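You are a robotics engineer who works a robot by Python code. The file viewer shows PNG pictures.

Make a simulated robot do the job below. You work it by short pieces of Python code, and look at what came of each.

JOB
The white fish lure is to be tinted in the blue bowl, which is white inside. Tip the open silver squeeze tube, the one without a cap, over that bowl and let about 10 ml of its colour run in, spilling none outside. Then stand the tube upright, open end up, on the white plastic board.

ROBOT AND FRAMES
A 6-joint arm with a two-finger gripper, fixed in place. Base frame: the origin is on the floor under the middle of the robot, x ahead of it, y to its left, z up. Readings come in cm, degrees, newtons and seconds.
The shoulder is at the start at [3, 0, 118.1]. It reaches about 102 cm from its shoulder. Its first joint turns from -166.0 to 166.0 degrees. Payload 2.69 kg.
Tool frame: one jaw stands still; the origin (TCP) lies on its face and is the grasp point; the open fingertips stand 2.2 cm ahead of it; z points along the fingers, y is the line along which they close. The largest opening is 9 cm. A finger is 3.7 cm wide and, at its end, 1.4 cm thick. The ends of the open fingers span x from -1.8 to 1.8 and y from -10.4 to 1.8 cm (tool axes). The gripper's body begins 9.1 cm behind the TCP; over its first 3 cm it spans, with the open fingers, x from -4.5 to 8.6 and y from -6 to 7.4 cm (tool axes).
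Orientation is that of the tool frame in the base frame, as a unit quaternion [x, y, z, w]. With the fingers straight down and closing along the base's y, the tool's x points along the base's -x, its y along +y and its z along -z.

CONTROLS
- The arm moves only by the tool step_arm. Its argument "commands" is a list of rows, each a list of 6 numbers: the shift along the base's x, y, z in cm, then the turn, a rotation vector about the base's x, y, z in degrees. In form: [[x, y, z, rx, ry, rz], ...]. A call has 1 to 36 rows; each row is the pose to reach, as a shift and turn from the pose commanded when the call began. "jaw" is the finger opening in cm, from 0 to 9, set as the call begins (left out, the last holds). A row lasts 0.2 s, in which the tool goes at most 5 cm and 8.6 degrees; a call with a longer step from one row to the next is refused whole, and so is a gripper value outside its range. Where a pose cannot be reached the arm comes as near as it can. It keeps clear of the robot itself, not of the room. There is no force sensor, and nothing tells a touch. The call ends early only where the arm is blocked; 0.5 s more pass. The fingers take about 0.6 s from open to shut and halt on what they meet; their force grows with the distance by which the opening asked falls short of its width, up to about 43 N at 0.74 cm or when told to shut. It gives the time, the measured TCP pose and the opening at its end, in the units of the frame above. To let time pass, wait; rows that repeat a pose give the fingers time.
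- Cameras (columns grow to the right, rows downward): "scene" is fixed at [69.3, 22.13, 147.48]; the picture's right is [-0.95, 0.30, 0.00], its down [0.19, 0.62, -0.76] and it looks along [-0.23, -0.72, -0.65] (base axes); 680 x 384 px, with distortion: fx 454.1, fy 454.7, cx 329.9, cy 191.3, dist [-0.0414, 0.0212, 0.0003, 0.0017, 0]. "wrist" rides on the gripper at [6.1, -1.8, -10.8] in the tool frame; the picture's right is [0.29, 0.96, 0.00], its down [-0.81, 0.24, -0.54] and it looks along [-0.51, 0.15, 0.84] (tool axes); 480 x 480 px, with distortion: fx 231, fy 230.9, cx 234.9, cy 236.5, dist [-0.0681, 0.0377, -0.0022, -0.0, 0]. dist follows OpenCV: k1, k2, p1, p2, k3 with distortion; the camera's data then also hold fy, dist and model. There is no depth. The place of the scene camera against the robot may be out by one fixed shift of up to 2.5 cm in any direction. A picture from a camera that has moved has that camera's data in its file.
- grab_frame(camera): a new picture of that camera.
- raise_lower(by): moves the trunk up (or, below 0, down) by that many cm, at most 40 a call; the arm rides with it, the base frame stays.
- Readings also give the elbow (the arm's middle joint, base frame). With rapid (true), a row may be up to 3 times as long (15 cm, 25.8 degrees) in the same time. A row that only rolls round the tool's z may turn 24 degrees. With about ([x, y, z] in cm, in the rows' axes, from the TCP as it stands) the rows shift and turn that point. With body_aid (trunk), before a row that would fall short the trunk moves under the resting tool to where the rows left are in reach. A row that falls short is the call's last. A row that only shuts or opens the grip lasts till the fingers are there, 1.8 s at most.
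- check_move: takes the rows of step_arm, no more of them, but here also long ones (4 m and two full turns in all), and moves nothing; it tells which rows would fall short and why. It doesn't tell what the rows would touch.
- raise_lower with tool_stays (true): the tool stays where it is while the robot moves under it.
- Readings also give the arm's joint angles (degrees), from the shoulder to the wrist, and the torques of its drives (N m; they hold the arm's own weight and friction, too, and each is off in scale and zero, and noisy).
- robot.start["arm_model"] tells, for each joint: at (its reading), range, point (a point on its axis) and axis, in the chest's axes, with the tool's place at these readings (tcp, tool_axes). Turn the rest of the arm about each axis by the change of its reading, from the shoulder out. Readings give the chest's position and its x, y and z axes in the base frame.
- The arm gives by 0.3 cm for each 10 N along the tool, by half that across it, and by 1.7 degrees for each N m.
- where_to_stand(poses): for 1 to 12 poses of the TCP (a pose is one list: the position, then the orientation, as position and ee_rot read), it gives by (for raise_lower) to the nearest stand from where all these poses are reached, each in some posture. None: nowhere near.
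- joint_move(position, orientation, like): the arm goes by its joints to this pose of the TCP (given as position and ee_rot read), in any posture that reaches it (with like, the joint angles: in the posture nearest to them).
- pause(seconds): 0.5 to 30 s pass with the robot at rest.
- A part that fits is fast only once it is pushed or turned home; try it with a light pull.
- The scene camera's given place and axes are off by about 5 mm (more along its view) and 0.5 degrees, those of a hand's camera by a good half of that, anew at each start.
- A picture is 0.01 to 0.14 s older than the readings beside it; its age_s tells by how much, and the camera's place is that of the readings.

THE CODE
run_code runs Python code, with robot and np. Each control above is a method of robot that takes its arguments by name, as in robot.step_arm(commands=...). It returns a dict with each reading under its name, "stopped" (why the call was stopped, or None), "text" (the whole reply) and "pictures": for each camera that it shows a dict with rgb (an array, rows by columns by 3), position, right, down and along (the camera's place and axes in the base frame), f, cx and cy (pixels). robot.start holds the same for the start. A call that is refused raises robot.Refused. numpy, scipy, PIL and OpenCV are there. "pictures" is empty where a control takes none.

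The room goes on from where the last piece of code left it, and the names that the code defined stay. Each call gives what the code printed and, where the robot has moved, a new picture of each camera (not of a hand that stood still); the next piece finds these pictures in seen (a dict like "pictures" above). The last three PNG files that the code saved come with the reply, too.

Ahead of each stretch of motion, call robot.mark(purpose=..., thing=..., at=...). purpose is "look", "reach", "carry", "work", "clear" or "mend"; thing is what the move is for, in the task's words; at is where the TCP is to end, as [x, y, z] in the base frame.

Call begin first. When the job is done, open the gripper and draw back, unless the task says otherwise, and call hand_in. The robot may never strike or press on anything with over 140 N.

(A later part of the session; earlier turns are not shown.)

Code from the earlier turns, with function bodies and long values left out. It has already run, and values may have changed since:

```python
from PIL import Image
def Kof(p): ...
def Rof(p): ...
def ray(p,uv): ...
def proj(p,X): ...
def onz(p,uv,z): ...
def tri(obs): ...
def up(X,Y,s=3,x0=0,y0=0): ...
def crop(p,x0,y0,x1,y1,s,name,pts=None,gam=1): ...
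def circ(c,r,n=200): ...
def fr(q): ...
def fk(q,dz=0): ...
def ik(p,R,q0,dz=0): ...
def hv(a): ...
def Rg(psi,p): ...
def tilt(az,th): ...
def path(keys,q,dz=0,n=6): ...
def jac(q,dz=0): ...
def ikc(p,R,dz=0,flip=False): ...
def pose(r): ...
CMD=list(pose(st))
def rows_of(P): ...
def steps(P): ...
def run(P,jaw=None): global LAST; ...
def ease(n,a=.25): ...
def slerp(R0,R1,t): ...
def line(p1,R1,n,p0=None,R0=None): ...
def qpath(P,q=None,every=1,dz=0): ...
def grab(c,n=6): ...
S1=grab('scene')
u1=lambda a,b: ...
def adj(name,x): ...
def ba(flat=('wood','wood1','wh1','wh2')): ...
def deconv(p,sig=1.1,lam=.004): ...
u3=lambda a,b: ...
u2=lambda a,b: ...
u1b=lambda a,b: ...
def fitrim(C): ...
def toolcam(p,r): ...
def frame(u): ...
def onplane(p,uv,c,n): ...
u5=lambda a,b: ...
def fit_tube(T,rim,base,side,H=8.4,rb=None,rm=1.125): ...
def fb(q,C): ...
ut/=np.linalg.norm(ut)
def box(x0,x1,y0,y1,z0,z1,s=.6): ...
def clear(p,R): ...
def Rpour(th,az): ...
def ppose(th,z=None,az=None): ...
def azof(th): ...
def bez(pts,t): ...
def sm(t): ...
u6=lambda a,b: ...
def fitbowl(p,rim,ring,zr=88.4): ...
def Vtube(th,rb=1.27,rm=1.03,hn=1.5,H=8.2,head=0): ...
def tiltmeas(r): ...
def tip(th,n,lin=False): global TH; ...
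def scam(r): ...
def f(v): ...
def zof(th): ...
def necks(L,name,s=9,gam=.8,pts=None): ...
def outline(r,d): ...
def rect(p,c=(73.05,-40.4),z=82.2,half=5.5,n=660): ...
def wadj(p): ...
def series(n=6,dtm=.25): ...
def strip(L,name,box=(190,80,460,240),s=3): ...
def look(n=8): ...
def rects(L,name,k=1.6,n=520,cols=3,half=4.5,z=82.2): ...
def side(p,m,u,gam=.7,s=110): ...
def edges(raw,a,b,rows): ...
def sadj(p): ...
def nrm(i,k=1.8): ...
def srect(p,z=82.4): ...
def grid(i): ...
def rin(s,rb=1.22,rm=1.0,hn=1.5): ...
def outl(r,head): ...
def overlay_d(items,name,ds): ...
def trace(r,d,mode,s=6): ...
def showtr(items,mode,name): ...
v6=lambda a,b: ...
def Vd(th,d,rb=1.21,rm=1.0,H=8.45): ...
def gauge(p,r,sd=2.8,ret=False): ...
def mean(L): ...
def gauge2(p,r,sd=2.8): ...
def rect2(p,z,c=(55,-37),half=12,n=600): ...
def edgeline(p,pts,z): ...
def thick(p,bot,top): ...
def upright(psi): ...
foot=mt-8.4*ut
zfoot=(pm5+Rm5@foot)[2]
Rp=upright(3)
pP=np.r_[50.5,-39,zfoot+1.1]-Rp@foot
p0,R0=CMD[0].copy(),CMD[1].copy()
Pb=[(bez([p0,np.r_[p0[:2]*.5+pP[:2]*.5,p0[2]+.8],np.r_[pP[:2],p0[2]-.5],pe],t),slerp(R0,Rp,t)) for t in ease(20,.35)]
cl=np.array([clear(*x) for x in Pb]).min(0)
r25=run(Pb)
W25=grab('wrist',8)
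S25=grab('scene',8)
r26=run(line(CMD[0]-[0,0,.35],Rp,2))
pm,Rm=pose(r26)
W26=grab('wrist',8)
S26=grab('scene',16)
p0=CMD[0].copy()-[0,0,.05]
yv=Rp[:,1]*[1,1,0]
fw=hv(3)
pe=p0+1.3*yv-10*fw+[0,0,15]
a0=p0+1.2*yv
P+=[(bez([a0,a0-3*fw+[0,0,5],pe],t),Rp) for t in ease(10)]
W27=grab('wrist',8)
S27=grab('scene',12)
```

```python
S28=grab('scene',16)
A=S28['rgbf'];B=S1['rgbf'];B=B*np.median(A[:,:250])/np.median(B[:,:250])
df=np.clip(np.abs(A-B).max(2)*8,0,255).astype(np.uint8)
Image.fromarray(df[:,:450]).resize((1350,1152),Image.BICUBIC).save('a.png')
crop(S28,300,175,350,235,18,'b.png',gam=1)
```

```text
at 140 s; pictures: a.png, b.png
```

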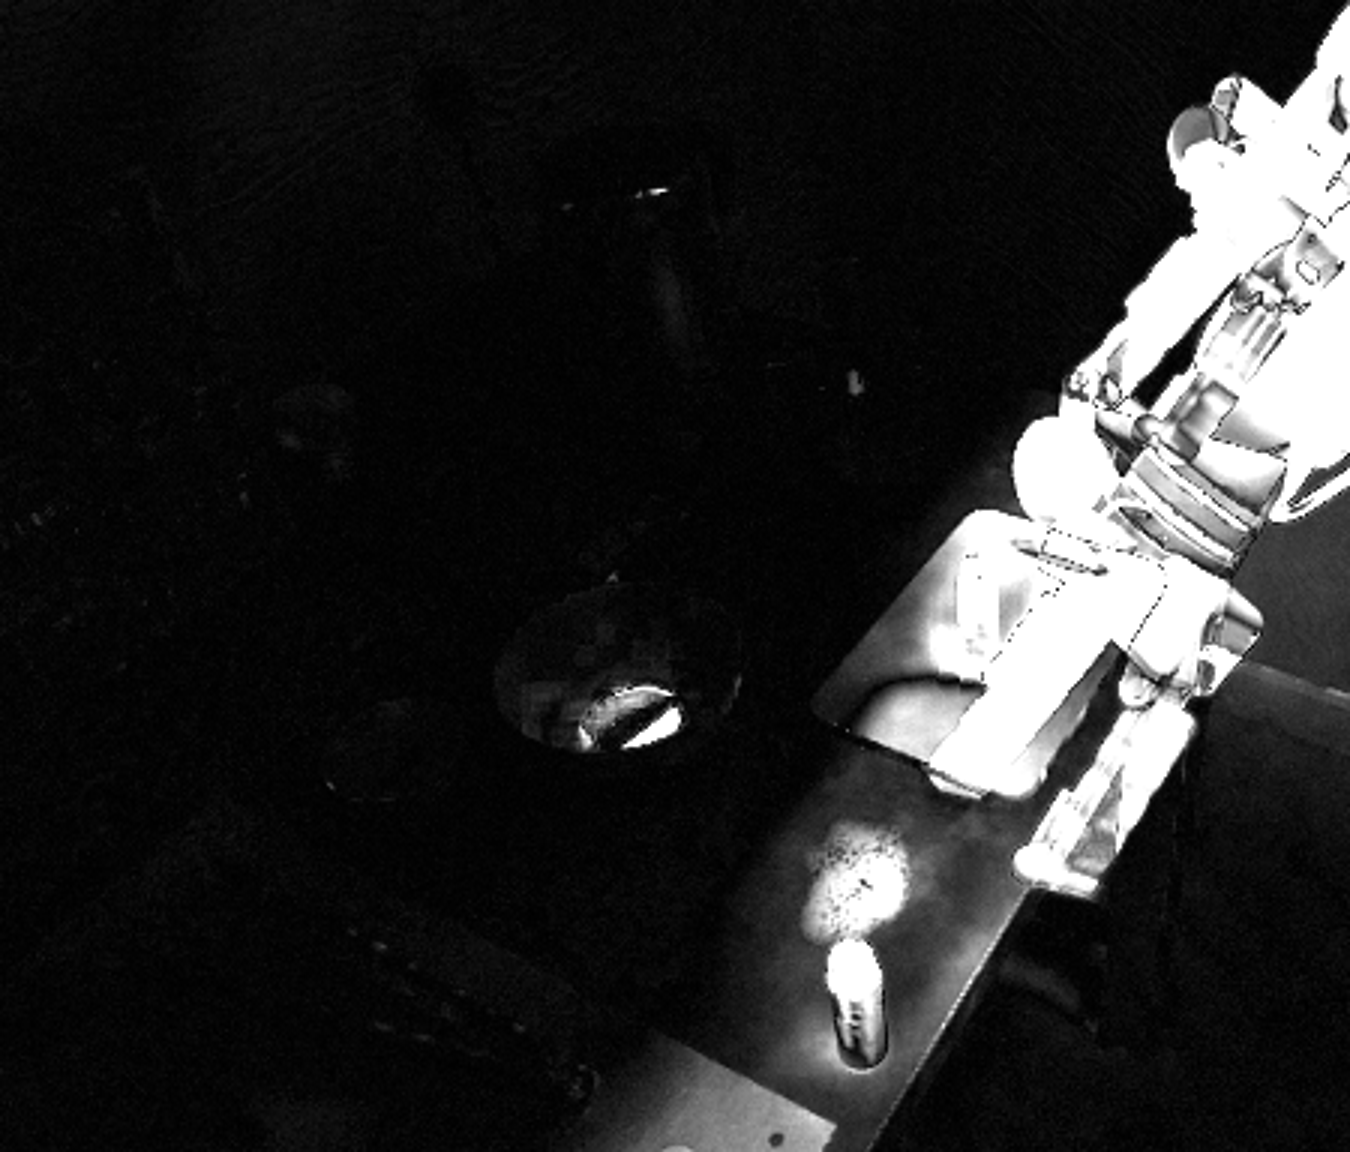

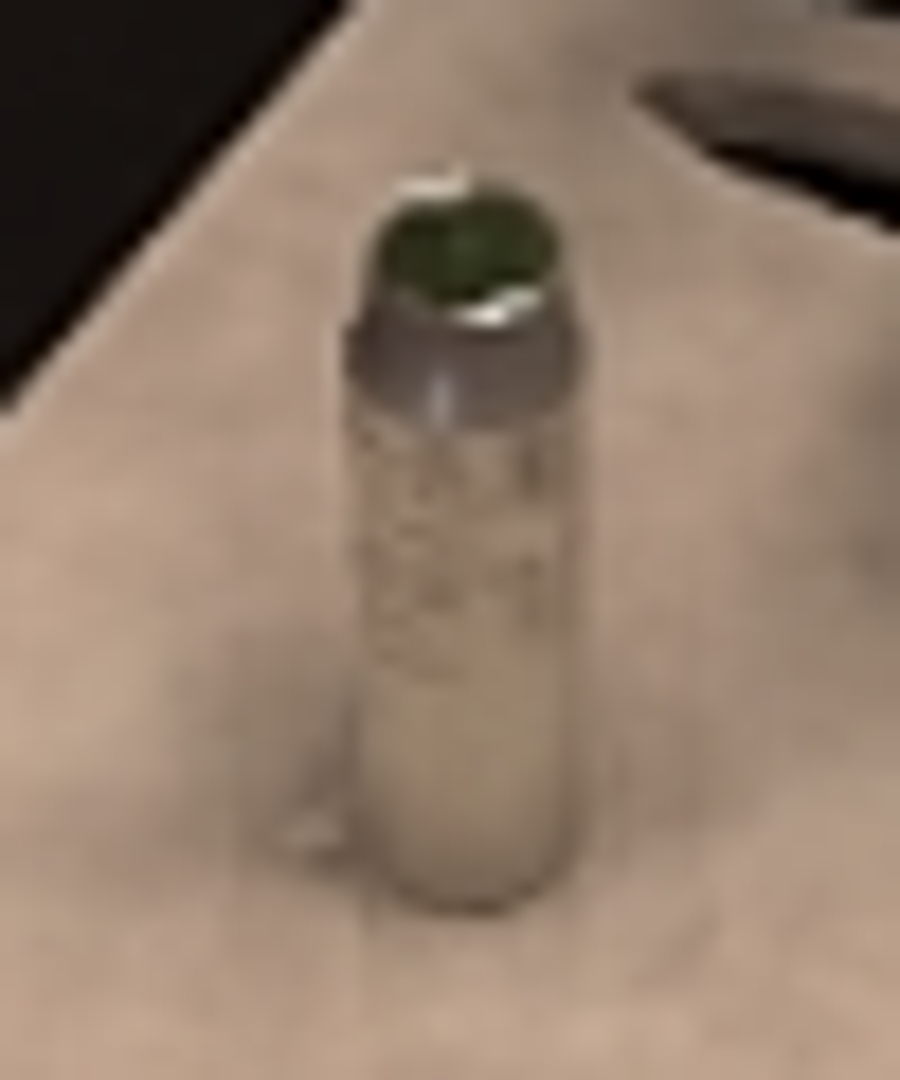

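Request:
hand_in()

```text
Handed in.
```

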